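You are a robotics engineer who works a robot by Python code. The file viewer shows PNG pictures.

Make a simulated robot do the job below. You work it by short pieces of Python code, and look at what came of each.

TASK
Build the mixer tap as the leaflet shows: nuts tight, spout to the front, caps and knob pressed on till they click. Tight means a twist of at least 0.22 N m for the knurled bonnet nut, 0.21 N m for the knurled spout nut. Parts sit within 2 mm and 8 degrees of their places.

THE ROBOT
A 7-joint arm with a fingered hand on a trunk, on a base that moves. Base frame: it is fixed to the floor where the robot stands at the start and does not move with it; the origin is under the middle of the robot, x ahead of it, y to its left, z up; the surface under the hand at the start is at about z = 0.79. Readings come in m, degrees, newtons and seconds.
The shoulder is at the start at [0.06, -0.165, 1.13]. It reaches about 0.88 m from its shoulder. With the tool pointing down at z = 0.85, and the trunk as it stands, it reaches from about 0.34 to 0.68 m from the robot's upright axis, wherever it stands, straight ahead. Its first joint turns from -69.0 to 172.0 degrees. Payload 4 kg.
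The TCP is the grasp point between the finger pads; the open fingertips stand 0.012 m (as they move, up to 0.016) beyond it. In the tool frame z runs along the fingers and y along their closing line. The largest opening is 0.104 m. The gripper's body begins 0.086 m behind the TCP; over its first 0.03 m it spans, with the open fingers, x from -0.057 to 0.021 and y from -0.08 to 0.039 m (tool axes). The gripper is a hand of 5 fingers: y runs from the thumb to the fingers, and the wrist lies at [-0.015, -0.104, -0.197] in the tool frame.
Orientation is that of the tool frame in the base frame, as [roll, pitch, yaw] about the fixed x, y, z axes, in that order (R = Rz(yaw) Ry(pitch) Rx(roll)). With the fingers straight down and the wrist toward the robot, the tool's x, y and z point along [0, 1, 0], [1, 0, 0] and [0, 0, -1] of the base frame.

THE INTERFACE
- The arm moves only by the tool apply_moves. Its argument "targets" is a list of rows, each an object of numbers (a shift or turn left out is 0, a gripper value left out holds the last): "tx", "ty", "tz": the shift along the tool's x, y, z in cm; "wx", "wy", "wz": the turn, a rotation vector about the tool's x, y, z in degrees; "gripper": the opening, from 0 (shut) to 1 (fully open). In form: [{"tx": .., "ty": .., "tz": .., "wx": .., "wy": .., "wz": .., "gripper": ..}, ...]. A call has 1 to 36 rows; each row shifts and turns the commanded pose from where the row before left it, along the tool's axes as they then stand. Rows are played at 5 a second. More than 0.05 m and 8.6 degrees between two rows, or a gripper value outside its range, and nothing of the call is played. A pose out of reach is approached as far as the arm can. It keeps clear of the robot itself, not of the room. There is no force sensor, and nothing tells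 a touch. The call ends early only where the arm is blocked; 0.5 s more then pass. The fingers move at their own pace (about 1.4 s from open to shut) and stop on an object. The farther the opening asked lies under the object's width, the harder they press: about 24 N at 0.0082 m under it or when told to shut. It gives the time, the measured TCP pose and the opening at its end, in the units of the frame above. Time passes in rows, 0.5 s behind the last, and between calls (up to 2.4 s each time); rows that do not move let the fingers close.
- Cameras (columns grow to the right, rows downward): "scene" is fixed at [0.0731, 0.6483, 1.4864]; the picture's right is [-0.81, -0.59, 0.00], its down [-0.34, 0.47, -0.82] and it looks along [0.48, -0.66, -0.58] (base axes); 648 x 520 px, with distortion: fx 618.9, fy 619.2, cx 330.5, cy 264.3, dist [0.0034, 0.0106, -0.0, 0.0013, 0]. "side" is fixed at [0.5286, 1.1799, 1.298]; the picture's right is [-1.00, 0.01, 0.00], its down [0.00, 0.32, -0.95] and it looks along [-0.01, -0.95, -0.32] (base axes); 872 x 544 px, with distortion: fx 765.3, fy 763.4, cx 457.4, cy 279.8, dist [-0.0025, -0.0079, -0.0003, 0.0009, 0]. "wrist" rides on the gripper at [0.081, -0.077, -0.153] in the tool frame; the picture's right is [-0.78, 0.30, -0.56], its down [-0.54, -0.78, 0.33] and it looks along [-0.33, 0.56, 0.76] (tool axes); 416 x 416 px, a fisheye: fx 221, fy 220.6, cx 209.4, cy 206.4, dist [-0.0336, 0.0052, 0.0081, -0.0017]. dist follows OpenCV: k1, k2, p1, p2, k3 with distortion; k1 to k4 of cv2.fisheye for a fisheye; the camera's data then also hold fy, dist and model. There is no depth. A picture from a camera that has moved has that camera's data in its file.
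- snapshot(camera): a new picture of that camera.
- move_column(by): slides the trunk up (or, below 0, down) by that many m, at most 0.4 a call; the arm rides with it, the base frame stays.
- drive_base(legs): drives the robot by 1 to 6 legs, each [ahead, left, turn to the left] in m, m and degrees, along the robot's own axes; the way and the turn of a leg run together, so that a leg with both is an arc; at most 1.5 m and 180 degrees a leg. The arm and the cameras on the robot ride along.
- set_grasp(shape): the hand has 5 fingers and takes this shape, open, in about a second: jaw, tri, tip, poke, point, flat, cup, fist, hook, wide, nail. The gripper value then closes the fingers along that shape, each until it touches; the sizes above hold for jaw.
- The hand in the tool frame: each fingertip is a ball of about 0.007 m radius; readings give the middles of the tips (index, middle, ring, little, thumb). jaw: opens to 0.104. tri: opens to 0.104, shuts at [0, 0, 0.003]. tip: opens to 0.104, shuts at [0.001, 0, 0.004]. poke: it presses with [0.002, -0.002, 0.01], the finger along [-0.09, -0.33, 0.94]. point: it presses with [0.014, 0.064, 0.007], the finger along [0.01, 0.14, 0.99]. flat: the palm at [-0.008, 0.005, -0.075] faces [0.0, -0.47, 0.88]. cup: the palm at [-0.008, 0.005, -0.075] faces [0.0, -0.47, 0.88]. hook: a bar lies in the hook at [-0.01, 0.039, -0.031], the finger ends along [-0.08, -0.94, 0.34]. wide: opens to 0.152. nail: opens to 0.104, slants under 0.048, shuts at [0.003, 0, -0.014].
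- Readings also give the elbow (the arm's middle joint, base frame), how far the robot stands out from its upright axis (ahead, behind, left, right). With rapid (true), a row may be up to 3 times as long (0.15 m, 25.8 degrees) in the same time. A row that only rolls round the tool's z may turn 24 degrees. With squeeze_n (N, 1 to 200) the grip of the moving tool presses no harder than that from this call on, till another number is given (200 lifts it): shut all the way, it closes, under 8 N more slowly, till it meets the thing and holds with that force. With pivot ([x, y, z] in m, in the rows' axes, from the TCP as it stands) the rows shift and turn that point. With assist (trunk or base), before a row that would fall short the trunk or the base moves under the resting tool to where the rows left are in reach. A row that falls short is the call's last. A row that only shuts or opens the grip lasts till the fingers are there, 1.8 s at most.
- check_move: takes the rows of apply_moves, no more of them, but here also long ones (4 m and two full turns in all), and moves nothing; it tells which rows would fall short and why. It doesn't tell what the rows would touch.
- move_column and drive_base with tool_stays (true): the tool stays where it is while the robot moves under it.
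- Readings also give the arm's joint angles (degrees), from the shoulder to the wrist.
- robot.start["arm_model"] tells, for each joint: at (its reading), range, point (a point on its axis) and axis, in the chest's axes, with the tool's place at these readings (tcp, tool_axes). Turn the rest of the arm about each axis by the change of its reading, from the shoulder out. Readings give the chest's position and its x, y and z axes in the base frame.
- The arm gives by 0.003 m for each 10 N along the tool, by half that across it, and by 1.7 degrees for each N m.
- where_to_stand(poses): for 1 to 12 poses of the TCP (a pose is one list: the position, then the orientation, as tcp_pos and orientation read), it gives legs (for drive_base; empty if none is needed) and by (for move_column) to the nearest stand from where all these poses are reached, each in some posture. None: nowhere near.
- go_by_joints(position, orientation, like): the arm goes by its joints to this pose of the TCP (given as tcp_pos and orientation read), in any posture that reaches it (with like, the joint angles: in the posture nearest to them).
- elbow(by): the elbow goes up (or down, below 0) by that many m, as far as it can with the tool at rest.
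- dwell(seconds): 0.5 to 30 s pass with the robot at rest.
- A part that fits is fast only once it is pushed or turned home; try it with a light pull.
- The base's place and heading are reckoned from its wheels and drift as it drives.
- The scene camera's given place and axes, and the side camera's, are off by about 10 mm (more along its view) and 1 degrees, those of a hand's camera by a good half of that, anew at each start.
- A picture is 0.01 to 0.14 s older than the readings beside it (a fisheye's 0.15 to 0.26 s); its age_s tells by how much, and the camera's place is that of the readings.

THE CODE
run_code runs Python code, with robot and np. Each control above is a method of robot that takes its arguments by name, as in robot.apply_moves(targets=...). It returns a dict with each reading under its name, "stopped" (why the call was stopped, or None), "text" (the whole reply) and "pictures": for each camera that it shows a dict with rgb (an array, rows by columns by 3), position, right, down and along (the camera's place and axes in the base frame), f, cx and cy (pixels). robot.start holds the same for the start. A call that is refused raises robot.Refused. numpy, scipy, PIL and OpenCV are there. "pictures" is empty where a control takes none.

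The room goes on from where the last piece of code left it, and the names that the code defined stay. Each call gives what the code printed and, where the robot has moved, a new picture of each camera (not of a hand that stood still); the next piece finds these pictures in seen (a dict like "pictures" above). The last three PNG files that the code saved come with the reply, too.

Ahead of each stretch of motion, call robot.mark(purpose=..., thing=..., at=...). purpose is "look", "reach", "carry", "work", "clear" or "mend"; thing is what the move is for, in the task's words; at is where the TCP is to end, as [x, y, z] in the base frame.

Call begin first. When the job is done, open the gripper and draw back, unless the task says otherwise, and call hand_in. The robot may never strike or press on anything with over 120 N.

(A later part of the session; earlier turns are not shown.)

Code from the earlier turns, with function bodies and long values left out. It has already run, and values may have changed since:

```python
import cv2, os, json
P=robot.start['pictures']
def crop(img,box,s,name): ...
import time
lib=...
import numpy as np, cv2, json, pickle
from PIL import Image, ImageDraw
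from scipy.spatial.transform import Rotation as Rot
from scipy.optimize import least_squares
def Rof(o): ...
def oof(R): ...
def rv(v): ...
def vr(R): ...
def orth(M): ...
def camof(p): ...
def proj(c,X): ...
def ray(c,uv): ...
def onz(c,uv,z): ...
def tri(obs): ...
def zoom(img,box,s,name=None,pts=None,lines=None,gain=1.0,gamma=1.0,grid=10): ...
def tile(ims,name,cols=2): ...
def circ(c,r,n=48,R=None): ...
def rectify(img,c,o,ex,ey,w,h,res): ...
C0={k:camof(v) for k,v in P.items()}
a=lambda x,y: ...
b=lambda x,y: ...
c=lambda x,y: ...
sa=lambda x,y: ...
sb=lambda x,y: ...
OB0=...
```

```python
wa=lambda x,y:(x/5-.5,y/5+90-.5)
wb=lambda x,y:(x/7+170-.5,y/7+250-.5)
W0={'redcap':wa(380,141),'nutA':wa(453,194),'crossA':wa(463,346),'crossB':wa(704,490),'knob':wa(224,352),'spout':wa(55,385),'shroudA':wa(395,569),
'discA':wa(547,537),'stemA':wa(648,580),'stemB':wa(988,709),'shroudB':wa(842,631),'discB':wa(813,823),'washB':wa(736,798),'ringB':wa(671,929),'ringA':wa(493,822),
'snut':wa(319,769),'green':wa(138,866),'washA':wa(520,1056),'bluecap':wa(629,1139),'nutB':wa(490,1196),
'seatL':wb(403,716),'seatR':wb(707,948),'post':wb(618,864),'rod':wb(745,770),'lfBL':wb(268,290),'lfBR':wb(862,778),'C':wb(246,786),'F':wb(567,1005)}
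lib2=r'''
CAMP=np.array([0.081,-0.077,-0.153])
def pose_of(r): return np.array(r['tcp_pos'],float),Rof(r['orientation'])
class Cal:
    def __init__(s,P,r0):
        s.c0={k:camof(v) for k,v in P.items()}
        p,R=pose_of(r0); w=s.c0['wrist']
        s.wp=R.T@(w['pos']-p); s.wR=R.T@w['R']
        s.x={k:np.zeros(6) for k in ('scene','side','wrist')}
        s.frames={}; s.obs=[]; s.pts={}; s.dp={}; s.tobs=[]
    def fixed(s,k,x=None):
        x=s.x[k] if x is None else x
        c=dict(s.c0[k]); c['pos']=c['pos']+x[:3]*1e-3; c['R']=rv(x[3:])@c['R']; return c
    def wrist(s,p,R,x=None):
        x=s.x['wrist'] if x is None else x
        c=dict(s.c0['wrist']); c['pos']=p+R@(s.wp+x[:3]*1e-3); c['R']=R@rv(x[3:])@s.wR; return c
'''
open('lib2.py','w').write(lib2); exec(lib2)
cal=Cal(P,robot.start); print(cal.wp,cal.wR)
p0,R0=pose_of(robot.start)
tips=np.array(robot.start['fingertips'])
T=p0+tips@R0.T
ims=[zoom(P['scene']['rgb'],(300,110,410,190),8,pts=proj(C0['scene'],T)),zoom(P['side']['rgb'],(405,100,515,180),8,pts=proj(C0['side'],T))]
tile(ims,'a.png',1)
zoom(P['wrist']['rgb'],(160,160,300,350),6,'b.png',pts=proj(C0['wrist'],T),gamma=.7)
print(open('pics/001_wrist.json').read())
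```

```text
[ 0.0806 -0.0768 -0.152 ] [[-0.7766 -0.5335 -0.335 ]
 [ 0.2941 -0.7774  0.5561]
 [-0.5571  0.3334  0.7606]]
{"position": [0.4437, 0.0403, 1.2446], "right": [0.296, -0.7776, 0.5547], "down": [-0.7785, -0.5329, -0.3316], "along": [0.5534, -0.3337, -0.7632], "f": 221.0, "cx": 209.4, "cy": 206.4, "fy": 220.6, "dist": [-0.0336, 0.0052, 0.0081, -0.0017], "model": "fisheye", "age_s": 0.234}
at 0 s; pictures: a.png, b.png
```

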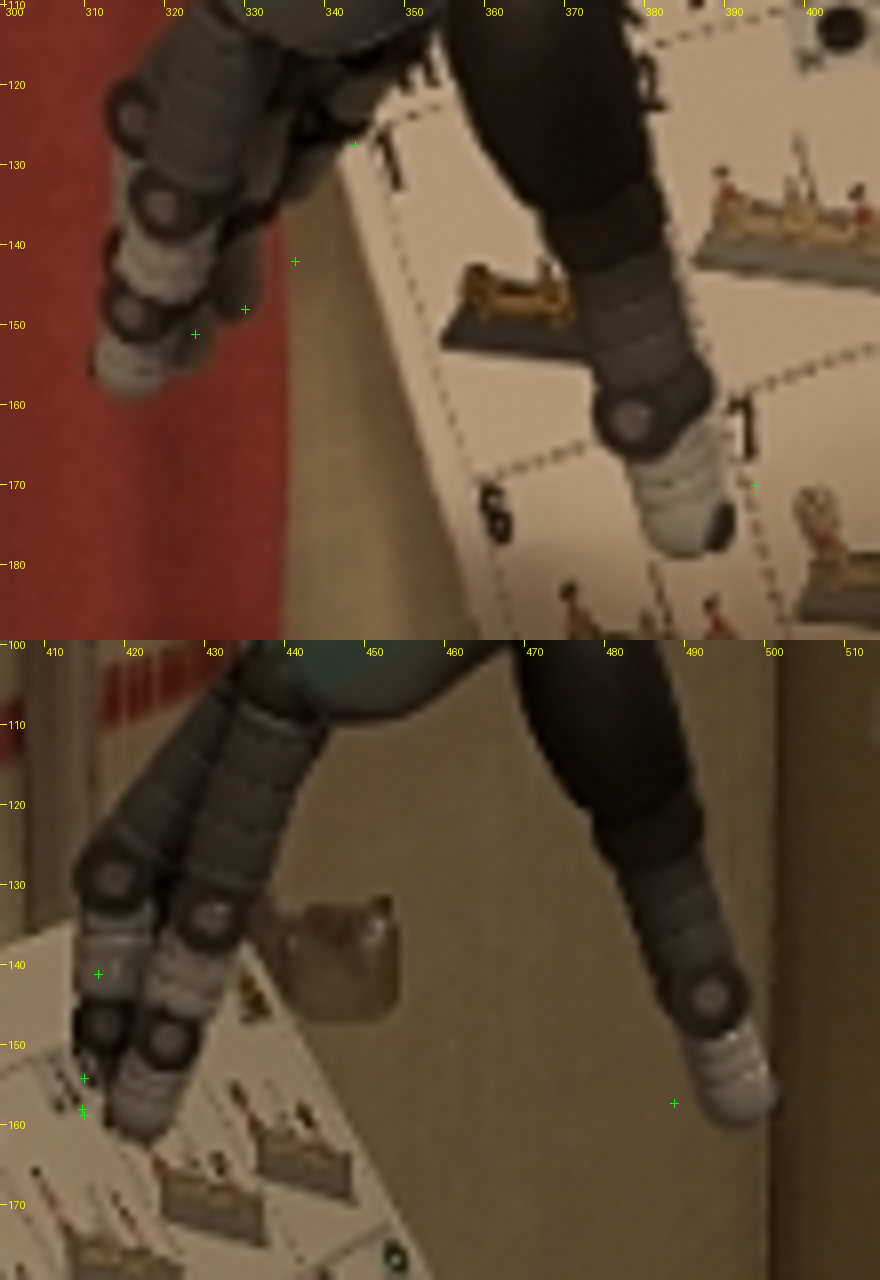

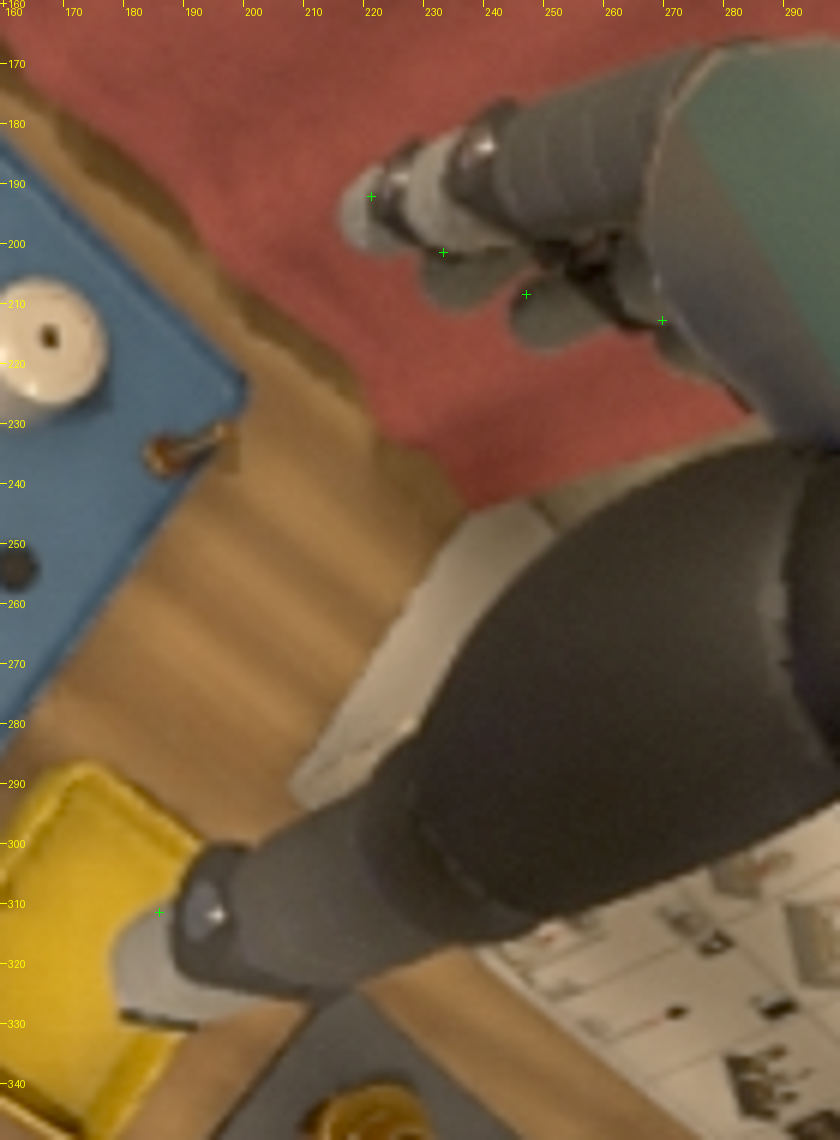

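```python
lib3=r'''
from scipy.sparse import lil_matrix
def solve(s,verbose=True,sp=0.5,sr=0.15,extra=None):
    names=sorted({o[1] for o in s.obs}); 
    names=[n for n in names if sum(o[1]==n for o in s.obs)>=2]
    fr=list(s.frames)
    def cam(f,x=None,dp=None):
        if f in('scene','side'): return s.fixed(f,x[f])
        p,R=s.frames[f]; d=dp[f]; return s.wrist(p+d[:3]*1e-3,rv(d[3:])@R,x['wrist'])
    for f in fr: s.dp.setdefault(f,np.zeros(6))
    for n in names:
        if n not in s.pts: s.pts[n]=tri([(cam(o[0],s.x,s.dp),o[2]) for o in s.obs if o[1]==n])[0]
    v0=np.concatenate([s.x['scene'],s.x['side'],s.x['wrist']]+[s.dp[f] for f in fr]+[s.pts[n]*1e3 for n in names])
    ix={n:i for i,n in enumerate(names)}
    G={}
    for o in s.obs:
        if o[1] in ix: G.setdefault(o[0],[]).append(o)
    G={f:(np.array([ix[o[1]] for o in L]),np.array([o[2] for o in L],float),np.array([o[3] for o in L])[:,None],L) for f,L in G.items()}
    def unpack(v):
        x={'scene':v[:6],'side':v[6:12],'wrist':v[12:18]}
        dp={f:v[18+6*i:24+6*i] for i,f in enumerate(fr)}
        return x,dp,v[18+6*len(fr):].reshape(-1,3)*1e-3
    def res(v):
        x,dp,X=unpack(v); r=[]
        for f,(I,UV,S,L) in G.items(): r.append(((proj(cam(f,x,dp),X[I])-UV)/S).ravel())
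        for (k,f,q,uv,sg) in s.tobs:
            p,R=s.frames[f]; d=dp[f]; Xw=p+d[:3]*1e-3+rv(d[3:])@R@np.array(q)
            r.append((proj(cam(f if k=='wrist' else k,x,dp),Xw)-np.array(uv))/sg)
        r+= [x['scene']/[10,10,10,1,1,1],x['side']/[10,10,10,1,1,1],x['wrist']/[4,4,4,.6,.6,.6]]
        for f in fr: r.append(dp[f]/[sp,sp,sp,sr,sr,sr])
        if extra: r.append(np.array(extra({n:X[i] for n,i in ix.items()})))
        return np.concatenate(r)
    o=least_squares(res,v0,loss='soft_l1',f_scale=2.0,x_scale='jac',max_nfev=60)
    x,dp,X=unpack(o.x); s.x={k:v.copy() for k,v in x.items()}; s.dp={k:v.copy() for k,v in dp.items()}
    for n,i in ix.items(): s.pts[n]=X[i].copy()
    cov=np.linalg.pinv(o.jac.T@o.jac); sd=np.sqrt(np.diag(cov)); s.cov=cov
    s.sd={n:sd[18+6*len(fr)+3*i:][:3] for n,i in ix.items()}
    if verbose:
        print('cost',o.cost,'n',len(o.fun)-len(v0))
        for i,k in enumerate(('scene','side','wrist')): print(k,s.x[k].round(2),'+-',sd[6*i:6*i+6].round(2))
        for f in fr: print(' ',f,s.dp[f].round(2))
        for f,(I,UV,S,L) in G.items():
            e=proj(cam(f,x,dp),X[I])-UV; print(f,'rms',np.sqrt((e**2).mean()).round(2),[(L[j][1],e[j].round(1).tolist()) for j in range(len(L)) if np.abs(e[j]/S[j]).max()>2.2])
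        for (k,f,q,uv,sg) in s.tobs:
            p,R=s.frames[f]; d=dp[f]; Xw=p+d[:3]*1e-3+rv(d[3:])@R@np.array(q)
            e=proj(cam(f if k=='wrist' else k,x,dp),Xw)-np.array(uv)
            if verbose>1 or np.abs(e/sg).max()>2: print('tip',k,f,e.round(1))
def fcam(s,f):
    if f in('scene','side'): return s.fixed(f)
    p,R=s.frames[f]; d=s.dp.get(f,np.zeros(6)); return s.wrist(p+d[:3]*1e-3,rv(d[3:])@R)
Cal.solve=solve; Cal.cam=fcam
'''
open('lib3.py','w').write(lib3); exec(lib3)
cal.frames['w0']=(p0,R0)
IM={'w0':P['wrist']['rgb'],'scene0':P['scene']['rgb'],'side0':P['side']['rgb']}
for k,(p,q) in OB0.items():
    sg=0.35 if k not in('lfBL','lfBR','plFL','plFR') else 1
    cal.obs+= [('scene',k,p,sg),('side',k,q,sg)]
for k,p in W0.items(): cal.obs.append(('w0',k,p,0.35 if k not in('lfBL','lfBR','knob','snut','post','bluecap','redcap') else 1))
cal.tobs=[('scene','w0',tips[0],(315.5,154.3),.8),('scene','w0',tips[4],(385,173.8),.8),('side','w0',tips[0],(422.3,157.7),.8),('side','w0',tips[4],(496.3,155.7),.8),
 ('wrist','w0',tips[0],(223,195.3),1),('wrist','w0',tips[1],(237,204.5),1),('wrist','w0',tips[2],(251.5,211),1),('wrist','w0',tips[4],(187.5,320),1.2)]
cal.solve(2)
for n,X in cal.pts.items(): print(n,X,cal.sd[n].round(1))
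```

```text
cost 16.89344955252978 n 102
scene [-9.53 -2.54  6.04 -0.21  0.23 -0.05] +- [4.76 4.76 5.2  0.31 0.35 0.28]
side [ 2.86 -4.63 -4.31 -0.07 -0.18  0.39] +- [5.98 6.63 6.73 0.31 0.35 0.28]
wrist [-0.21  6.29  5.36  0.07  0.37  0.09] +- [1.22 1.35 1.25 0.35 0.34 0.28]
  w0 [ 0.01  0.02 -0.    0.   -0.   -0.02]
scene rms 0.2 []
side rms 0.18 []
w0 rms 0.21 []
tip scene w0 [0.4 0.1]
tip scene w0 [-0.1 -0.2]
tip side w0 [ 0. -0.]
tip side w0 [0.1 0.3]
tip wrist w0 [ 0.9 -0.4]
tip wrist w0 [-0.6 -0.2]
tip wrist w0 [-0.9  0.5]
tip wrist w0 [ 0.6 -0.4]
C [ 0.3959 -0.273   0.8025] [2.3 2.9 2.8]
F [ 0.3216 -0.459   0.8015] [3.  4.3 3.7]
bluecap [ 0.4346 -0.0641  0.8043] [2.  2.3 2.3]
crossA [0.6884 0.156  0.811 ] [2.3 2.2 2.6]
crossB [0.6962 0.0268 0.8101] [2.2 2.  2.4]
discA [0.6412 0.0747 0.7985] [2.1 2.  2.4]
discB [ 0.5931 -0.0858  0.7986] [2.  2.1 2.3]
green [0.4298 0.1519 0.7988] [2.2 2.2 2.3]
knob [0.6217 0.2459 0.8082] [2.4 2.4 2.7]
lfBL [ 0.5642 -0.2235  0.7943] [2.6 3.9 3.5]
lfBR [ 0.44   -0.624   0.7937] [3.9 8.8 5.5]
nutA [0.7518 0.2119 0.8121] [2.6 2.4 2.9]
nutB [ 0.3908 -0.0225  0.8122] [2.  2.1 2.2]
plFL [ 0.3977 -0.2264  0.8055] [2.7 5.5 3.9]
plFR [ 0.2955 -0.4843  0.8023] [3.5 8.  5.1]
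post [ 0.3965 -0.3782  0.8752] [2.4 3.7 3. ]
redcap [0.7595 0.267  0.8045] [2.8 2.6 3.1]
ringA [0.5242 0.0347 0.7978] [2.  2.  2.2]
ringB [ 0.5221 -0.0489  0.7975] [1.9 2.  2.2]
rod [ 0.4392 -0.3979  0.9011] [2.3 3.6 2.9]
seatL [ 0.435  -0.2873  0.8511] [2.1 2.9 2.6]
seatR [ 0.3607 -0.473   0.8499] [2.8 4.3 3.5]
shroudA [0.5809 0.1167 0.8304] [1.9 1.9 2.2]
shroudB [ 0.6634 -0.0537  0.8304] [2.  2.  2.2]
snut [0.5023 0.1042 0.8094] [2.  2.1 2.2]
spout [0.5575 0.2916 0.8252] [2.4 2.4 2.6]
stemA [0.629  0.0284 0.8446] [1.8 1.8 2.1]
stemB [ 0.6626 -0.1241  0.8435] [2.  2.1 2.2]
washA [ 0.4461 -0.0141  0.7995] [2.  2.  2.2]
washB [ 0.5851 -0.0501  0.7996] [2.  2.  2.2]
at 0 s; pictures: none, as the robot has not moved
```

```python
cs=cal.cam('scene'); cd=cal.cam('side')
BL=cal.pts['lfBL']; BR=cal.pts['lfBR']
TR,_=tri([(cs,sa(790,75)),(cd,sb(408,55))]); print(TR,_)
X5,_=tri([(cs,sa(828,342)),(cd,sb(522,288))]); print(X5,_)
X6,_=tri([(cs,sa(602,735)),(cd,sb(531,617))]); print(X6,_)
X7,_=tri([(cs,sa(376,267)),(cd,sb(251,207))]); print(X7,_)
ex=(BR-BL); ex[2]=0; L=np.linalg.norm(ex); ex/=L
up=X7-BL; up-=ex*(up@ex); up/=np.linalg.norm(up); print(L,ex,up)
im=rectify(IM['scene0'],cs,BL+up*0.31-ex*0.01,ex,-up,L+0.02,0.32,0.0003)
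Image.fromarray(np.clip(im*1.3,0,255).astype(np.uint8)).save('a.png')
Rd=Rof([180,0,90])
poses=[list(cal.pts[n]+[0,0,0.005])+[180,0,90] for n in ('redcap','nutA','spout','seatR','seatL','stemB')]
for q in poses:
    try: print(q[:3],robot.where_to_stand(poses=[[float(v) for v in q]])['text'])
    except Exception as e: print(e)
```

```text
[ 0.5793 -0.6654  1.0454] [array([-0.4133, -1.4162]), array([0.6768, 1.1813])]
[ 0.5271 -0.6293  0.9425] [array([-0.0337, -0.1065]), array([0.0562, 0.0881])]
[ 0.5238 -0.4295  0.8357] [array([-0.1568, -0.4378]), array([0.2675, 0.3637])]
[ 0.6403 -0.4136  1.0193] [array([-0.0025, -0.008 ]), array([0.0041, 0.007 ])]
0.41927913985789333 [-0.2963 -0.9551  0.    ] [ 0.4751 -0.1474  0.8675]
[np.float64(0.7594511912890651), np.float64(0.26700749350182146), np.float64(0.809456239019149)] legs: [[0.225, 0.075, 0.0]]
by: 0.0
[np.float64(0.7517704404186941), np.float64(0.2118643110614868), np.float64(0.8170644668511736)] legs: [[0.15, 0.15, 0.0]]
by: 0.0
[np.float64(0.5574948260424099), np.float64(0.29162840971165954), np.float64(0.8302023107997001)] legs: [[0.075, 0.075, 0.0]]
by: 0.0
[np.float64(0.3607332212108276), np.float64(-0.4730005718314022), np.float64(0.854862894702128)] legs: []
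by: 0.0
[np.float64(0.43503704150889755), np.float64(-0.28726174169098), np.float64(0.8561339838644767)] legs: []
by: 0.0
[np.float64(0.6625760031060477), np.float64(-0.12406604509320489), np.float64(0.8484567156163604)] legs: []
by: 0.0
at 0 s; pictures: scene, wrist, side, a.png
```

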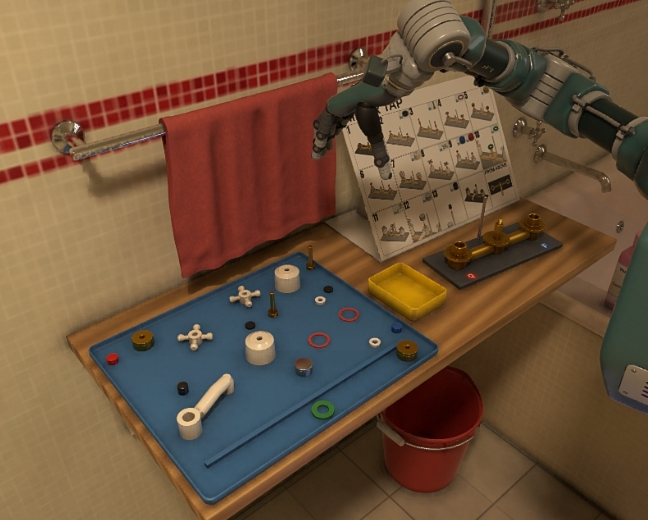

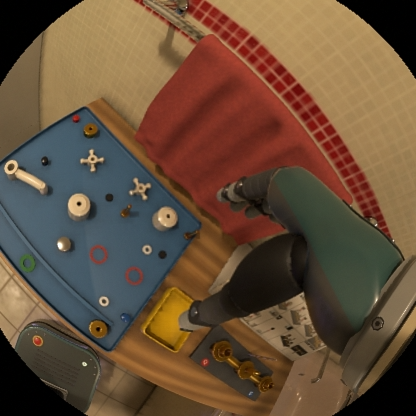

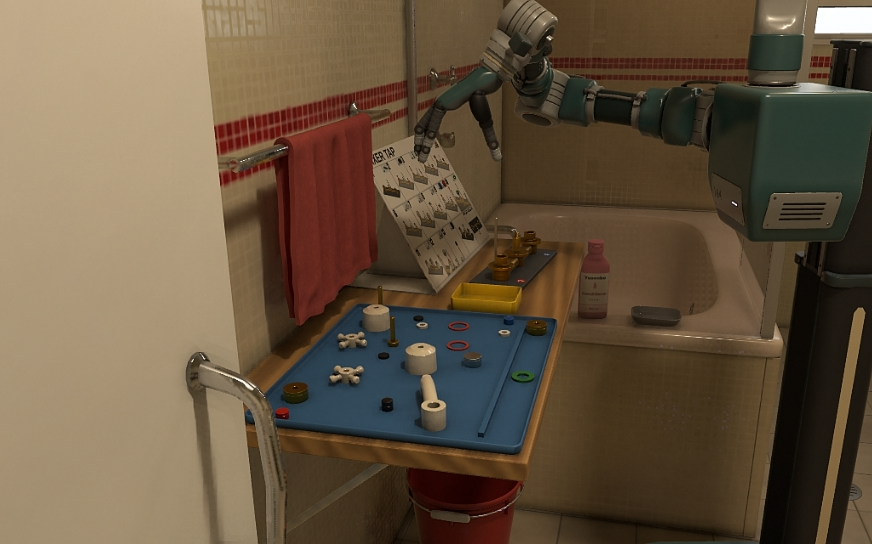

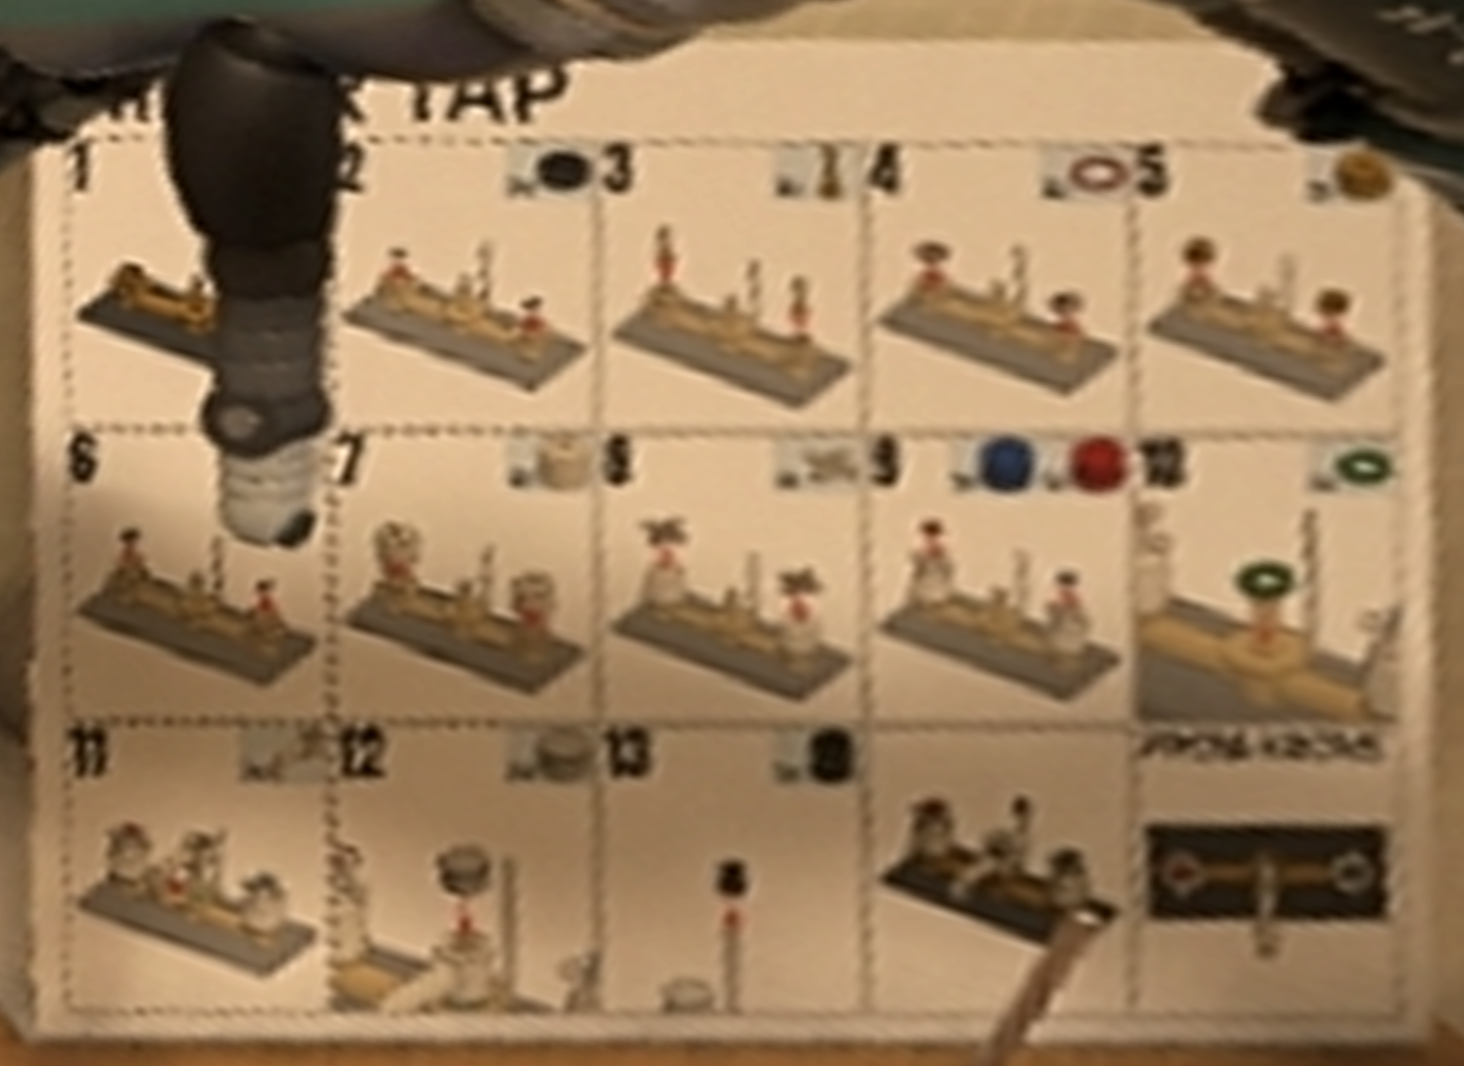

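```python
print('bucket base',onz(cs,(421,462),0.0), onz(cs,(421,491),0.0))
print('bucket rim',tri([(cs,(381,423)),(cd,(500,505))]))
for z in (0.25,0.3): print(z,onz(cs,(483,400),z),onz(cs,(440,448),z),onz(cs,(378,420),z),onz(cd,(522,480),z),onz(cd,(407,480),z),onz(cd,(465,508),z))
for uv in [(206,519),(400,397),(616,241),(523,199),(67,337)]: print('table',onz(cs,uv,0.792))
print('tub',tri([(cs,(625,256)),(cd,(596,243))]), onz(cs,(560,370),0), onz(cd,(700,535),0))
w0=cal.cam('w0')
for z in (0.2,0.25,0.3): print(z,[onz(w0,uv,z) for uv in [(20,335),(35,322),(70,335),(92,349),(100,370),(37,341)]])
print('wall',onz(cs,(100,323),0.792),onz(cs,(190,283),0.792))
print('rail',tri([(cs,(76,154)),(cd,(236,166))]),tri([(cs,(163,119)),(cd,(281,139))]),tri([(cs,(335,73)),(cd,(368,114))]),tri([(cs,(183,277)),(cd,(299,325))]))
print('tray',tri([(cs,b(1100,478)),(cd,c(1105,130))]),tri([(cs,b(835,295)),(cd,c(850,112))]),tri([(cs,b(1298,358)),(cd,c(1125,68))]),tri([(cs,b(1022,200)),(cd,c(885,55))]))
lib4=r'''
class Arm:
    def __init__(s,m):
        s.q0=np.array(m['at']); s.rng=np.array(m['range']); s.P=np.array(m['point']); s.A=np.array(m['axis']); s.A/=np.linalg.norm(s.A,axis=1)[:,None]
        s.tcp=np.array(m['tcp']); s.R=orth(np.array(m['tool_axes']).T)
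    def fk(s,q,full=False):
        R=np.eye(3); t=np.zeros(3); pts=[]; axs=[]
        for i in range(7):
            pts.append(R@s.P[i]+t); axs.append(R@s.A[i])
            Ri=rv(s.A[i]*(q[i]-s.q0[i])); t=t+R@(s.P[i]-Ri@s.P[i]); R=R@Ri
        p=R@s.tcp+t; Rt=R@s.R
        return (p,Rt,np.array(pts),np.array(axs)) if full else (p,Rt)
    def ik(s,p,R,q,it=60,null=0.3):
        q=np.array(q,float); mid=s.rng.mean(1); half=(s.rng[:,1]-s.rng[:,0])/2
        for k in range(it):
            pc,Rc,P,A=s.fk(q,True)
            e=np.concatenate([p-pc,0.2*np.radians(vr(R@Rc.T))])
            J=np.concatenate([np.cross(A,pc-P).T,0.2*A.T])
            Ji=J.T@np.linalg.inv(J@J.T+1e-4*np.eye(6))
            u=(q-mid)/half; g=-null*u**7*(k<it-10)
            dq=np.degrees(Ji@e+(np.eye(7)-np.linalg.pinv(J)@J)@g); m=np.abs(dq).max()
            if m>15: dq*=15/m
            q=np.clip(q+dq,s.rng[:,0],s.rng[:,1])
        pc,Rc=s.fk(q)
        return q,np.linalg.norm(p-pc)+0.2*np.linalg.norm(np.radians(vr(R@Rc.T))),np.minimum(q-s.rng[:,0],s.rng[:,1]-q).min()
def Rdown(yaw): return Rof([180,0,yaw])
'''
open('lib4.py','w').write(lib4); exec(lib4)
arm=Arm(robot.start['arm_model'])
for e in (2,10,20,30,40,60):
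    q=arm.q0.copy(); q[3]=e; _,_,Pj,_=arm.fk(q,True); print(e,np.linalg.norm(Pj[5]-Pj[1]))
```

```text
bucket base [ 0.5043 -0.4229  0.    ] [ 0.458  -0.3392  0.    ]
bucket rim (array([ 0.4665, -0.1238,  0.4181]), [array([ 4.7152, 19.064 ]), array([-13.2709, -16.4557])])
0.25 [ 0.3932 -0.5136  0.25  ] [ 0.4128 -0.3073  0.25  ] [ 0.582  -0.2918  0.25  ] [ 0.3679 -0.4076  0.25  ] [ 0.6437 -0.4107  0.25  ] [ 0.5065 -0.2975  0.25  ]
0.3 [ 0.3799 -0.4669  0.3   ] [ 0.3987 -0.2689  0.3   ] [ 0.5611 -0.2541  0.3   ] [ 0.3757 -0.3317  0.3   ] [ 0.6383 -0.3348  0.3   ] [ 0.5076 -0.2269  0.3   ]
table [0.4445 0.3749 0.792 ]
table [0.3527 0.0603 0.792 ]
table [ 0.2109 -0.5744  0.792 ]
table [ 0.4333 -0.6302  0.792 ]
table [0.8713 0.2738 0.792 ]
tub (array([ 0.1892, -0.5381,  0.7955]), [array([-2.4115, -4.962 ]), array([3.311 , 3.3265])]) [ 0.3068 -1.0237  0.    ] [-0.1202 -0.5237 -0.    ]
0.2 [array([0.0875, 0.1994, 0.2   ]), array([0.1855, 0.1572, 0.2   ]), array([ 0.2155, -0.0088,  0.2   ]), array([ 0.1991, -0.1231,  0.2   ]), array([ 0.1115, -0.1913,  0.2   ]), array([0.107 , 0.1183, 0.2   ])]
0.25 [array([0.105 , 0.1917, 0.25  ]), array([0.1982, 0.1515, 0.25  ]), array([ 0.2268, -0.0065,  0.25  ]), array([ 0.2112, -0.1153,  0.25  ]), array([ 0.1277, -0.1801,  0.25  ]), array([0.1235, 0.1145, 0.25  ])]
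0.3 [array([0.1224, 0.184 , 0.3   ]), array([0.211 , 0.1459, 0.3   ]), array([ 0.238 , -0.0041,  0.3   ]), array([ 0.2233, -0.1074,  0.3   ]), array([ 0.144, -0.169,  0.3  ]), array([0.14  , 0.1107, 0.3   ])]
wall [0.8565 0.2188 0.792 ] [0.8155 0.0473 0.792 ]
rail (array([0.8033, 0.2156, 1.1223]), [array([-0.0755, -0.1633]), array([0.0943, 0.1683])]) (array([0.7735, 0.0829, 1.1368]), [array([-0.0765, -0.1857]), array([0.0974, 0.1821])]) (array([ 0.6836, -0.2309,  1.138 ]), [array([0.343 , 1.0883]), array([-0.4924, -0.9698])]) (array([0.7641, 0.1009, 0.8601]), [array([0.0678, 0.1813]), array([-0.1278, -0.1781])])
tray (array([ 0.4212, -0.0951,  0.8237]), [array([0.3681, 0.9927]), array([-0.6584, -0.7614])]) (array([ 0.5331, -0.1302,  0.8191]), [array([0.1017, 0.2805]), array([-0.1855, -0.234 ])]) (array([ 0.404 , -0.1821,  0.8215]), [array([0.1178, 0.31  ]), array([-0.2029, -0.2365])]) (array([ 0.5154, -0.2105,  0.8177]), [array([-0.1604, -0.4349]), array([0.284 , 0.3585])])
2 0.6605967774019427
10 0.6609787443186402
20 0.6569331939102702
30 0.6478926842322984
40 0.633926219551611
60 0.59167877185936
at 0 s; pictures: none, as the robot has not moved
```

```python
def yawrange(p,stand,h,lo=-30,hi=210):
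    Rb=rv([0,0,stand[2]]); o=np.array([stand[0],stand[1],h]); pl=Rb.T@(np.array(p)-o)
    az=np.degrees(np.arctan2(pl[1]+0.163,pl[0]-0.057))+stand[2]+90
    ok=[]
    for sg in (1,-1):
        q=arm.q0.copy(); y=15*round(az/15)
        first=True
        while lo<=y<=hi:
            q,e,m=arm.ik(pl,Rb.T@Rdown(y),q,it=40 if first else 22)
            if e<1e-3 and m>4 and q[3]>15: ok.append(y)
            first=False; y+=sg*15
    return sorted(set(ok))
def rs(L):
    if not L: return '-'
    o=[];s0=L[0]
    for u,v in zip(L,L[1:]+[None]):
        if v is None or v-u>15: o.append(f'{s0}..{u}'); s0=v
    return ','.join(o)
t0=time.time()
for stand,h in [((0.12,0.10,0),1.13),((0.12,0.10,0),1.05),((0.08,0.16,0),1.08),((0.10,0.08,10),1.08)]:
    print(stand,h,{n:rs(yawrange(cal.pts[n]+[0,0,dz],stand,h)) for n,dz in [('redcap',0),('spout',0),('nutB',0),('green',0),('bluecap',0),('seatL',0),('post',0),('seatR',0),('seatR',0.1)]},time.time()-t0)
```

```text
(0.12, 0.1, 0) 1.13 {'redcap': '60..135', 'spout': '45..165', 'nutB': '-30..0', 'green': '-30..105,135..180', 'bluecap': '-30..15', 'seatL': '0..15,75..180', 'post': '-30..165', 'seatR': '-30..60'} 4.9322216510772705
(0.12, 0.1, 0) 1.05 {'redcap': '60..135', 'spout': '45..165', 'nutB': '-30..-15', 'green': '-30..75,165..165', 'bluecap': '-30..0', 'seatL': '90..90', 'post': '-30..75', 'seatR': '-30..60'} 9.55127477645874
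(0.08, 0.16, 0) 1.08 {'redcap': '45..120', 'spout': '-30..150', 'nutB': '-30..-15', 'green': '-30..75,150..165', 'bluecap': '-30..15', 'seatL': '0..75', 'post': '-30..60', 'seatR': '-30..45'} 14.695470333099365
(0.1, 0.08, 10) 1.08 {'redcap': '45..135', 'spout': '-30..165', 'nutB': '-30..-15', 'green': '-30..90,165..180', 'bluecap': '-30..0', 'seatL': '-30..-15,90..180', 'post': '-30..75', 'seatR': '-30..60'} 19.427027463912964
at 0 s; pictures: none, as the robot has not moved
```

```python
lib5=r'''
def _rot(ax,ang):
    return Rot.from_rotvec(np.asarray(ang)[...,None]*ax).as_matrix()
def _ang(ax,u,v):
    u=u-(u@ax)[...,None]*ax; v=v-(v@ax)[...,None]*ax
    return np.arctan2(np.cross(u,v)@ax,(u*v).sum(-1))
def _dec(a1,a2,a3,R):
    t=R@a3; out=[]
    A=(a1@a3)-(a1@a2)*(a2@a3); B=a1@np.cross(a2,a3); Cc=t@a1-(a1@a2)*(a2@a3)
    ph=np.arctan2(B,A); d=np.arccos(np.clip(Cc/np.hypot(A,B),-1,1))
    w=np.cross(a3,a2); w/=np.linalg.norm(w)
    for sg in(1,-1):
        t2=ph+sg*d; R2=_rot(a2,t2); t1=_ang(a1,R2@a3,t); R1=_rot(a1,t1)
        R3=np.swapaxes(R1@R2,-1,-2)@R; t3=_ang(a3,np.broadcast_to(w,t.shape),R3@w)
        out.append(np.degrees(np.stack([t1,t2,t3],-1)))
    return out
def ikall(s,p,R,n=72):
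    if not hasattr(s,'tab'):
        s.E=np.arange(8,144.01,0.25); s.tab=np.array([np.linalg.norm(s.P[3]+rv(s.A[3]*(e-s.q0[3]))@(s.P[5]-s.P[3])-s.P[1]) for e in s.E])
    Rt=R@s.R.T; W=p+Rt@(s.P[5]-s.tcp); d=W-s.P[1]; L=np.linalg.norm(d)
    if L>s.tab[0] or L<s.tab[-1]: return np.zeros((0,7)),np.zeros(0),np.zeros((0,3))
    e=np.interp(L,s.tab[::-1],s.E[::-1]); R4=rv(s.A[3]*(e-s.q0[3])); w=s.P[3]+R4@(s.P[5]-s.P[3])-s.P[1]
    u=w/np.linalg.norm(w); v=d/L; c=np.cross(u,v); Ra=Rot.from_rotvec(c/max(np.linalg.norm(c),1e-9)*np.arctan2(np.linalg.norm(c),u@v)).as_matrix()
    Rs=_rot(v,np.linspace(-np.pi,np.pi,n,endpoint=False))@Ra
    Rw=np.swapaxes(Rs@R4,-1,-2)@Rt; Q=[];El=[]
    for a in _dec(*s.A[:3],Rs):
        for b in _dec(*s.A[4:],Rw):
            Q.append(np.concatenate([a+s.q0[:3],np.full((n,1),e),b+s.q0[4:]],1)); El.append(s.P[1]+Rs@(s.P[3]-s.P[1]))
    Q=np.concatenate(Q); mid=s.rng.mean(1); Q=(Q-mid+180)%360-180+mid
    m=np.minimum(Q-s.rng[:,0],s.rng[:,1]-Q).min(1)
    return Q,m,np.concatenate(El)
Arm.ikall=ikall
def margin(p,R,stand,h,branch=True):
    Rb=rv([0,0,stand[2]]); o=np.array([stand[0],stand[1],h])
    Q,m,E=arm.ikall(Rb.T@(np.array(p)-o),Rb.T@R,48)
    if len(m)==0: return -99,None
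    ok=(E[:,1]<-0.12)|(E[:,0]>0.25)
    ok&=(E[:,2]+h>0.9)
    if branch: ok&=(Q[:,5]>0)&(Q[:,2]<60)
    m=np.where(ok,m,-99); i=m.argmax(); return m[i],Q[i]
def yawrange(p,stand,h,lo=-30,hi=210,mm=6):
    return [y for y in range(lo,hi+1,15) if margin(p,Rdown(y),stand,h)[0]>mm]
'''
open('lib5.py','w').write(lib5); exec(lib5)
Q,m,E=arm.ikall(arm.tcp,arm.R); i=np.abs(Q-arm.q0).sum(1).argmin(); print(Q[i],arm.fk(Q[i])[0]-arm.tcp)
names=['discB','discA','stemB','stemA','ringB','ringA','nutB','nutA','washB','washA','shroudB','shroudA','crossB','crossA','bluecap','redcap','green','spout','snut','knob','seatL','post','seatR']
for stand,h in [((0,0,0),1.13),((0,0,0),1.25),((0.05,0.1,0),1.13),((0.05,0.1,0),1.25),((0.12,0.12,0),1.13),((0.12,0.12,0),1.28)]:
    print(stand,h,{n:rs(yawrange(cal.pts[n],stand,h)) for n in names})
```

```text
[  93.72   33.7   -64.97  111.84 -114.12  104.02 -111.01] [0. 0. 0.]
(0, 0, 0) 1.13 {'discB': '-30..210', 'discA': '30..195', 'stemB': '-15..195', 'stemA': '0..210', 'ringB': '-30..210', 'ringA': '-30..210', 'nutB': '-30..210', 'nutA': '-', 'washB': '-30..210', 'washA': '-30..210', 'shroudB': '0..195', 'shroudA': '15..210', 'crossB': '30..165', 'crossA': '75..150', 'bluecap': '-30..210', 'redcap': '-', 'green': '15..210', 'spout': '105..135,165..180', 'snut': '-30..210', 'knob': '90..165', 'seatL': '-30..210', 'post': '-30..210', 'seatR': '-30..210'}
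(0, 0, 0) 1.25 {'discB': '-30..210', 'discA': '45..165', 'stemB': '0..180', 'stemA': '15..195', 'ringB': '-30..210', 'ringA': '-30..210', 'nutB': '-30..75,135..210', 'nutA': '-', 'washB': '-30..210', 'washA': '-30..90,135..210', 'shroudB': '15..180', 'shroudA': '30..210', 'crossB': '45..150', 'crossA': '90..135', 'bluecap': '-30..75,120..210', 'redcap': '-', 'green': '15..210', 'spout': '120..135,165..165', 'snut': '0..210', 'knob': '120..120', 'seatL': '-30..60,90..210', 'post': '-30..210', 'seatR': '-30..210'}
(0.05, 0.1, 0) 1.13 {'discB': '-30..210', 'discA': '-30..210', 'stemB': '-30..210', 'stemA': '-30..120,150..210', 'ringB': '-30..210', 'ringA': '-30..210', 'nutB': '-30..30,150..210', 'nutA': '60..150', 'washB': '-30..120,150..210', 'washA': '-30..75,105..210', 'shroudB': '-30..210', 'shroudA': '-30..135,165..210', 'crossB': '-15..195', 'crossA': '15..195', 'bluecap': '-30..45,120..210', 'redcap': '90..135', 'green': '-30..210', 'spout': '45..210', 'snut': '-30..210', 'knob': '30..135,165..210', 'seatL': '-30..210', 'post': '-30..210', 'seatR': '-30..210'}
(0.05, 0.1, 0) 1.25 {'discB': '-30..210', 'discA': '-15..210', 'stemB': '-30..195', 'stemA': '-30..210', 'ringB': '-30..60,105..210', 'ringA': '-30..75,120..210', 'nutB': '-30..60,120..210', 'nutA': '75..135', 'washB': '-30..210', 'washA': '-30..60,120..210', 'shroudB': '-30..195', 'shroudA': '-30..210', 'crossB': '0..180', 'crossA': '30..180', 'bluecap': '-30..60,120..210', 'redcap': '-', 'green': '-30..90,150..210', 'spout': '45..210', 'snut': '-30..90,135..210', 'knob': '45..195', 'seatL': '-30..210', 'post': '-30..210', 'seatR': '-30..210'}
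(0.12, 0.12, 0) 1.13 {'discB': '-30..210', 'discA': '-30..210', 'stemB': '-30..210', 'stemA': '-30..210', 'ringB': '-30..210', 'ringA': '-30..210', 'nutB': '-30..-15,195..210', 'nutA': '30..195', 'washB': '-30..210', 'washA': '-30..15,150..210', 'shroudB': '-30..210', 'shroudA': '-30..210', 'crossB': '-30..120,150..210', 'crossA': '-30..210', 'bluecap': '-30..0,150..210', 'redcap': '60..180', 'green': '-30..75,165..210', 'spout': '30..210', 'snut': '-30..210', 'knob': '0..210', 'seatL': '-30..15,75..210', 'post': '-30..210', 'seatR': '-30..210'}
(0.12, 0.12, 0) 1.28 {'discB': '-30..60,105..210', 'discA': '-30..90,120..210', 'stemB': '-30..210', 'stemA': '-30..210', 'ringB': '-30..60,120..210', 'ringA': '-30..75,135..210', 'nutB': '-30..75,120..210', 'nutA': '45..165', 'washB': '-30..60,105..210', 'washA': '-30..60,120..210', 'shroudB': '-30..210', 'shroudA': '-30..90,120..210', 'crossB': '-30..210', 'crossA': '0..210', 'bluecap': '-30..60,105..210', 'redcap': '75..150', 'green': '-30..90,150..210', 'spout': '30..210', 'snut': '-30..75,135..210', 'knob': '15..210', 'seatL': '-30..15,75..210', 'post': '-30..15,45..210', 'seatR': '-30..210'}
at 0 s; pictures: none, as the robot has not moved
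```

```python
def margin(p,R,stand,h,branch=True):
    Rb=rv([0,0,stand[2]]); o=np.array([stand[0],stand[1],h])
    Q,m,E=arm.ikall(Rb.T@(np.array(p)-o),Rb.T@R,72)
    if len(m)==0: return -99,None
    ok=(E[:,2]+h>0.92)&(E[:,2]<0.16)&(Q[:,5]>0)&(Q[:,2]<10)&(Q[:,2]>-125)&(Q[:,1]<110)
    m=np.where(ok,m,-99); i=m.argmax(); return m[i],Q[i]
for stand,h in [((0,0,0),1.13),((0.05,0.1,0),1.13),((0.03,0.14,0),1.13),((0.0,0.2,0),1.13),((0.02,0.10,15),1.13),((0.06,0.12,0),1.17)]:
    print(stand,h,{n:rs(yawrange(cal.pts[n],stand,h)) for n in ['discB','stemB','ringB','nutB','nutA','washA','bluecap','redcap','green','spout','snut','knob','seatL','post','seatR']})
    print('   high',{n:rs(yawrange(cal.pts[n]+[0,0,.09],stand,h)) for n in ['seatL','post','seatR']})
for n in ['nutB','seatL','post','seatR','redcap']:
    for y in (30,60,90,120): 
        m,q=margin(cal.pts[n],Rdown(y),(0.03,0.14,0),1.13); print(n,y,round(m),None if q is None else q.round())
```

```text
(0, 0, 0) 1.13 {'discB': '-30..120,150..210', 'stemB': '-15..195', 'ringB': '-30..210', 'nutB': '-30..210', 'nutA': '-', 'washA': '-30..210', 'bluecap': '-30..210', 'redcap': '-', 'green': '15..210', 'spout': '105..135,165..180', 'snut': '-30..210', 'knob': '90..165', 'seatL': '-30..105,135..210', 'post': '-15..90,120..210', 'seatR': '-30..60,105..210'}
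   high {'seatL': '0..105,135..210', 'post': '30..90,120..210', 'seatR': '-15..45,120..210'}
(0.05, 0.1, 0) 1.13 {'discB': '-30..210', 'stemB': '-30..105,135..210', 'ringB': '-30..210', 'nutB': '-30..30,165..210', 'nutA': '60..150', 'washA': '-30..75,105..135,165..210', 'bluecap': '-30..45,120..210', 'redcap': '90..135', 'green': '-30..210', 'spout': '45..210', 'snut': '-30..210', 'knob': '30..135,165..210', 'seatL': '-30..90,120..210', 'post': '-30..30,135..210', 'seatR': '-30..15,120..210'}
   high {'seatL': '15..90,120..210', 'post': '-30..30,135..210', 'seatR': '-30..0,135..210'}
(0.03, 0.14, 0) 1.13 {'discB': '-30..210', 'stemB': '-30..195', 'ringB': '-30..210', 'nutB': '-30..30,135..210', 'nutA': '60..150', 'washA': '-30..210', 'bluecap': '-30..120,150..210', 'redcap': '90..105,135..135', 'green': '-30..210', 'spout': '30..210', 'snut': '-30..210', 'knob': '15..210', 'seatL': '-30..210', 'post': '-30..45,105..210', 'seatR': '-30..30,105..210'}
   high {'seatL': '15..90,120..210', 'post': '-30..45,120..195', 'seatR': '-30..15,120..195'}
(0.0, 0.2, 0) 1.13 {'discB': '-30..210', 'stemB': '-30..165', 'ringB': '-30..105,135..210', 'nutB': '-30..45,105..210', 'nutA': '60..135', 'washA': '-30..210', 'bluecap': '-30..105,135..210', 'redcap': '75..120', 'green': '-30..210', 'spout': '0..135,165..210', 'snut': '-30..210', 'knob': '0..210', 'seatL': '-30..75,105..210', 'post': '-30..60,90..195', 'seatR': '-30..45,75..135'}
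   high {'seatL': '0..75,105..195', 'post': '-15..60,90..165', 'seatR': '-30..45,75..135'}
(0.02, 0.1, 15) 1.13 {'discB': '-30..210', 'stemB': '-30..105,135..210', 'ringB': '-30..120,150..210', 'nutB': '-30..15,150..210', 'nutA': '45..165', 'washA': '-30..60,120..210', 'bluecap': '-30..30,120..210', 'redcap': '60..150', 'green': '-30..210', 'spout': '-15..150,180..210', 'snut': '-30..210', 'knob': '0..135,165..210', 'seatL': '-30..30,165..210', 'post': '-30..-15,180..210', 'seatR': '165..210'}
   high {'seatL': '-30..15,180..210', 'post': '180..210', 'seatR': '180..210'}
(0.06, 0.12, 0) 1.17 {'discB': '-30..210', 'stemB': '-30..210', 'ringB': '-30..210', 'nutB': '-30..30,150..210', 'nutA': '60..165', 'washA': '-30..60,120..210', 'bluecap': '-30..60,105..210', 'redcap': '75..135', 'green': '-30..105,135..210', 'spout': '30..210', 'snut': '-30..210', 'knob': '15..210', 'seatL': '-30..90,120..210', 'post': '-30..45,120..210', 'seatR': '-30..15,105..210'}
   high {'seatL': '0..75,120..210', 'post': '-30..15,135..210', 'seatR': '-30..0,135..210'}
nutB 30 7 [  93.   41. -121.  137. -124.  103.  -20.]
nutB 60 -99 None
nutB 90 -99 None
nutB 120 3 [  85.   80. -115.  141. -144.   44. -129.]
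seatL 30 20 [ -21.  110.   -8.  124. -130.   66.  -63.]
seatL 60 20 [   8.  108.  -38.  124. -136.   44.  -93.]
seatL 90 27 [  16.  110.  -48.  117. -110.   21. -145.]
seatL 120 38 [ 15. 107. -45. 106. -46.  28. 128.]
post 30 25 [  29.  109.  -54.  119. -128.   60.  -84.]
post 60 -99 [-75. 174. -69. 116. 125.  68.  75.]
post 90 -99 [-74. 165. -70. 106. 114.  83.  54.]
post 120 41 [ 77. 106. -91.  94. -56.  52. 123.]
seatR 30 37 [  53.  110.  -80.  106. -126.   48. -100.]
seatR 60 -99 [-78. 157. -69. 100. 122.  68.  73.]
seatR 90 -99 [-78. 148. -70.  88. 111.  83.  55.]
seatR 120 44 [ 65. 103. -89.  73. -38.  58.  99.]
redcap 30 -99 None
redcap 60 -99 None
redcap 90 14 [  77.   -9.  -90.   33. -129.   56. -125.]
redcap 120 5 [  81.   -5. -103.   33.  -92.   40. -167.]
at 0 s; pictures: none, as the robot has not moved
```

```python
def margin(p,R,stand,h,branch=True):
    Rb=rv([0,0,stand[2]]); o=np.array([stand[0],stand[1],h])
    Q,m,E=arm.ikall(Rb.T@(np.array(p)-o),Rb.T@R,72)
    if len(m)==0: return -99,None
    ok=(E[:,2]+h>0.92)&(E[:,2]<0.16)&(Q[:,5]>0)&(Q[:,2]<10)&(Q[:,2]>-135)&(Q[:,1]<120)&(Q[:,4]<0)&(Q[:,6]<90)
    m=np.where(ok,m,-99); i=m.argmax(); return m[i],Q[i]
for stand,h in [((0,0,0),1.13),((0.02,0.17,0),1.13),((0.04,0.17,-8),1.13),((0.06,0.17,-13),1.13),((0.05,0.2,-13),1.13),((0.06,0.17,-13),1.08),((0.02,0.17,0),1.08),((0.02,0.17,0),1.2)]:
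    print(stand,h,{n:rs(yawrange(cal.pts[n],stand,h,-105,165)) for n in ['stemB','ringB','nutB','nutA','washA','bluecap','redcap','green','spout','snut','seatL','post','seatR']})
    print('   high',{n:rs(yawrange(cal.pts[n]+[0,0,.09],stand,h,-105,165)) for n in ['seatL','post','seatR']}, 'red',margin(cal.pts['redcap'],Rdown(105),stand,h))
```

```text
(0, 0, 0) 1.13 {'stemB': '-15..120', 'ringB': '-105..135', 'nutB': '-105..150', 'nutA': '-', 'washA': '-105..150', 'bluecap': '-105..150', 'redcap': '-', 'green': '-105..-45,15..165', 'spout': '105..135', 'snut': '-105..150', 'seatL': '-105..105,165..165', 'post': '-105..90,150..165', 'seatR': '-105..75,120..165'}
   high {'seatL': '-105..105', 'post': '15..90,165..165', 'seatR': '-105..-105,-60..75,150..165'} red (-99, None)
(0.02, 0.17, 0) 1.13 {'stemB': '-45..90,165..165', 'ringB': '-105..120', 'nutB': '-105..30,120..135', 'nutA': '45..105', 'washA': '-105..120', 'bluecap': '-105..120', 'redcap': '75..105', 'green': '-105..150', 'spout': '-105..-105,15..150', 'snut': '-105..135', 'seatL': '-105..90,135..165', 'post': '-75..75,120..165', 'seatR': '-105..60,120..165'}
   high {'seatL': '-15..75,150..165', 'post': '-60..60,135..165', 'seatR': '-105..60,120..165'} red (np.float64(21.103241888254956), array([  77.2066,   -1.8968,  -89.1326,   37.4129, -118.5709,   48.1106, -146.0669]))
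(0.04, 0.17, -8) 1.13 {'stemB': '-45..105,165..165', 'ringB': '-105..120', 'nutB': '-105..30,120..135', 'nutA': '60..105', 'washA': '-105..135', 'bluecap': '-105..120', 'redcap': '90..105', 'green': '-105..150', 'spout': '30..150', 'snut': '-105..135', 'seatL': '-105..90,135..165', 'post': '-105..75,120..165', 'seatR': '-105..60,120..165'}
   high {'seatL': '-45..75,150..165', 'post': '-15..60,135..165', 'seatR': '-45..60,120..165'} red (np.float64(11.128011554972147), array([  76.9082,  -11.872 ,  -90.3951,   33.8255, -117.8441,   47.6357, -147.8888]))
(0.06, 0.17, -13) 1.13 {'stemB': '-45..105,165..165', 'ringB': '-105..120', 'nutB': '-105..30,135..135', 'nutA': '75..105', 'washA': '-105..135', 'bluecap': '-105..120', 'redcap': '105..105', 'green': '-105..150', 'spout': '45..150', 'snut': '-105..135', 'seatL': '-105..90,165..165', 'post': '-105..75,120..165', 'seatR': '-105..60,120..165'}
   high {'seatL': '-45..75,150..150', 'post': '-30..60,135..165', 'seatR': '-60..60,120..165'} red (np.float64(7.245758371078239), array([  76.7138,  -15.7542,  -92.0558,   36.5907, -118.913 ,   48.252 , -145.62  ]))
(0.05, 0.2, -13) 1.13 {'stemB': '-30..90,165..165', 'ringB': '-105..120', 'nutB': '-105..30,120..120', 'nutA': '60..105', 'washA': '-105..120', 'bluecap': '-105..120', 'redcap': '90..105', 'green': '-105..150', 'spout': '30..150', 'snut': '-105..135', 'seatL': '-105..75,135..135,165..165', 'post': '-105..60,120..165', 'seatR': '-105..45,120..150'}
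   high {'seatL': '-60..75,150..165', 'post': '-45..60,135..165', 'seatR': '-75..45,120..150'} red (np.float64(10.304993298146627), array([  76.8988,  -12.695 ,  -91.4745,   37.0835, -117.0675,   47.3894, -148.9302]))
(0.06, 0.17, -13) 1.08 {'stemB': '-45..105', 'ringB': '-105..120', 'nutB': '-105..15,135..135', 'nutA': '60..120', 'washA': '-105..135', 'bluecap': '-105..45,90..120', 'redcap': '105..105', 'green': '-105..150', 'spout': '45..150', 'snut': '-105..135', 'seatL': '-105..90,150..165', 'post': '-60..75,135..165', 'seatR': '-90..60,120..165'}
   high {'seatL': '-30..75', 'post': '-15..60,150..165', 'seatR': '-30..60,120..165'} red (np.float64(9.231867364756539), array([  82.1606,  -13.7681,  -92.1076,   41.6946, -115.4941,   52.3621, -144.091 ]))
(0.02, 0.17, 0) 1.08 {'stemB': '-45..90,165..165', 'ringB': '-105..120', 'nutB': '-105..15,135..135', 'nutA': '45..120', 'washA': '-105..120', 'bluecap': '-105..45,90..120', 'redcap': '75..105', 'green': '-105..150', 'spout': '-105..-105,0..150', 'snut': '-105..135', 'seatL': '-60..75,135..165', 'post': '-60..60,135..165', 'seatR': '-90..60,120..165'}
   high {'seatL': '0..75,150..165', 'post': '-45..60,150..165', 'seatR': '-90..45,120..165'} red (np.float64(23.260854244227858), array([  82.1266,    0.2609,  -89.7074,   42.4106, -115.7591,   52.4333, -144.7301]))
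(0.02, 0.17, 0) 1.2 {'stemB': '-30..105,165..165', 'ringB': '-105..120', 'nutB': '-105..45,105..135', 'nutA': '60..105', 'washA': '-105..60,105..135', 'bluecap': '-105..60,90..120', 'redcap': '90..105', 'green': '-105..90,135..150', 'spout': '15..150', 'snut': '-105..150', 'seatL': '-105..90,135..165', 'post': '-105..75,120..165', 'seatR': '-105..60,105..150'}
   high {'seatL': '-105..90,135..165', 'post': '-60..75,120..165', 'seatR': '-90..60,120..165'} red (np.float64(14.066777103720938), array([  71.3525,   -8.9332,  -91.0731,   21.7474, -114.8641,   39.0909, -153.4699]))
at 0 s; pictures: none, as the robot has not moved
```

```python
robot.mark(purpose="reach",thing="black seat washer (stand that reaches all parts and the tap)",at=[0.535,0.125,1.092])
r=robot.drive_base(legs=[[0.015,0.165,0.0]]); print(r['text'])
r=robot.set_grasp(shape='nail'); print(r['text'])
s=robot.snapshot(camera='wrist'); print(s.keys(), s['text'])
```

```text
t: 2.1
tcp_pos: [0.5361, 0.1249, 1.091]
orientation: [-179.8, -0.1, 89.9]
width: 0.1037
shape: jaw
fingertips: [[0.006, 0.0584, 0.0022], [-0.0113, 0.0595, 0.0039], [-0.0276, 0.0597, 0.0002], [-0.0434, 0.057, -0.0185], [0.0001, -0.0591, 0.0014]]
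joint angles: [93.7, 33.7, -64.9, 111.8, -114.0, 104.0, -111.0]
elbow: [0.3679, -0.1755, 1.1585]
trunk travel left (down, up): [-0.625, 0.285]
robot x, y, heading: [0.0167, 0.1643, -0.1]
stands out: [0.597, 0.24, 0.24, 0.415]
chest position: [0.018, 0.1638, 1.1304]
chest axes: [[1.0, -0.0018, -0.0027], [0.0018, 1.0, 0.0021], [0.0027, -0.0021, 1.0]]
t: 3.0
tcp_pos: [0.5361, 0.1252, 1.091]
orientation: [-179.8, -0.1, 89.9]
width: 0.1031
shape: nail
fingertips: [[0.0002, 0.0572, 0.0029], [-0.0087, -0.0035, -0.0459], [-0.0252, -0.0067, -0.0526], [-0.0376, -0.0086, -0.0561], [0.0001, -0.0591, 0.0014]]
joint angles: [93.7, 33.7, -64.9, 111.8, -114.0, 104.0, -111.0]
elbow: [0.3679, -0.1755, 1.1585]
trunk travel left (down, up): [-0.625, 0.285]
robot x, y, heading: [0.0167, 0.1645, -0.1]
stands out: [0.587, 0.24, 0.24, 0.415]
chest position: [0.018, 0.164, 1.1304]
chest axes: [[1.0, -0.0019, -0.0027], [0.0019, 1.0, 0.0021], [0.0027, -0.0021, 1.0]]
dict_keys(['stopped', 'text', 'taken', 'pictures']) taken
at 3 s; pictures: scene, wrist, side
```

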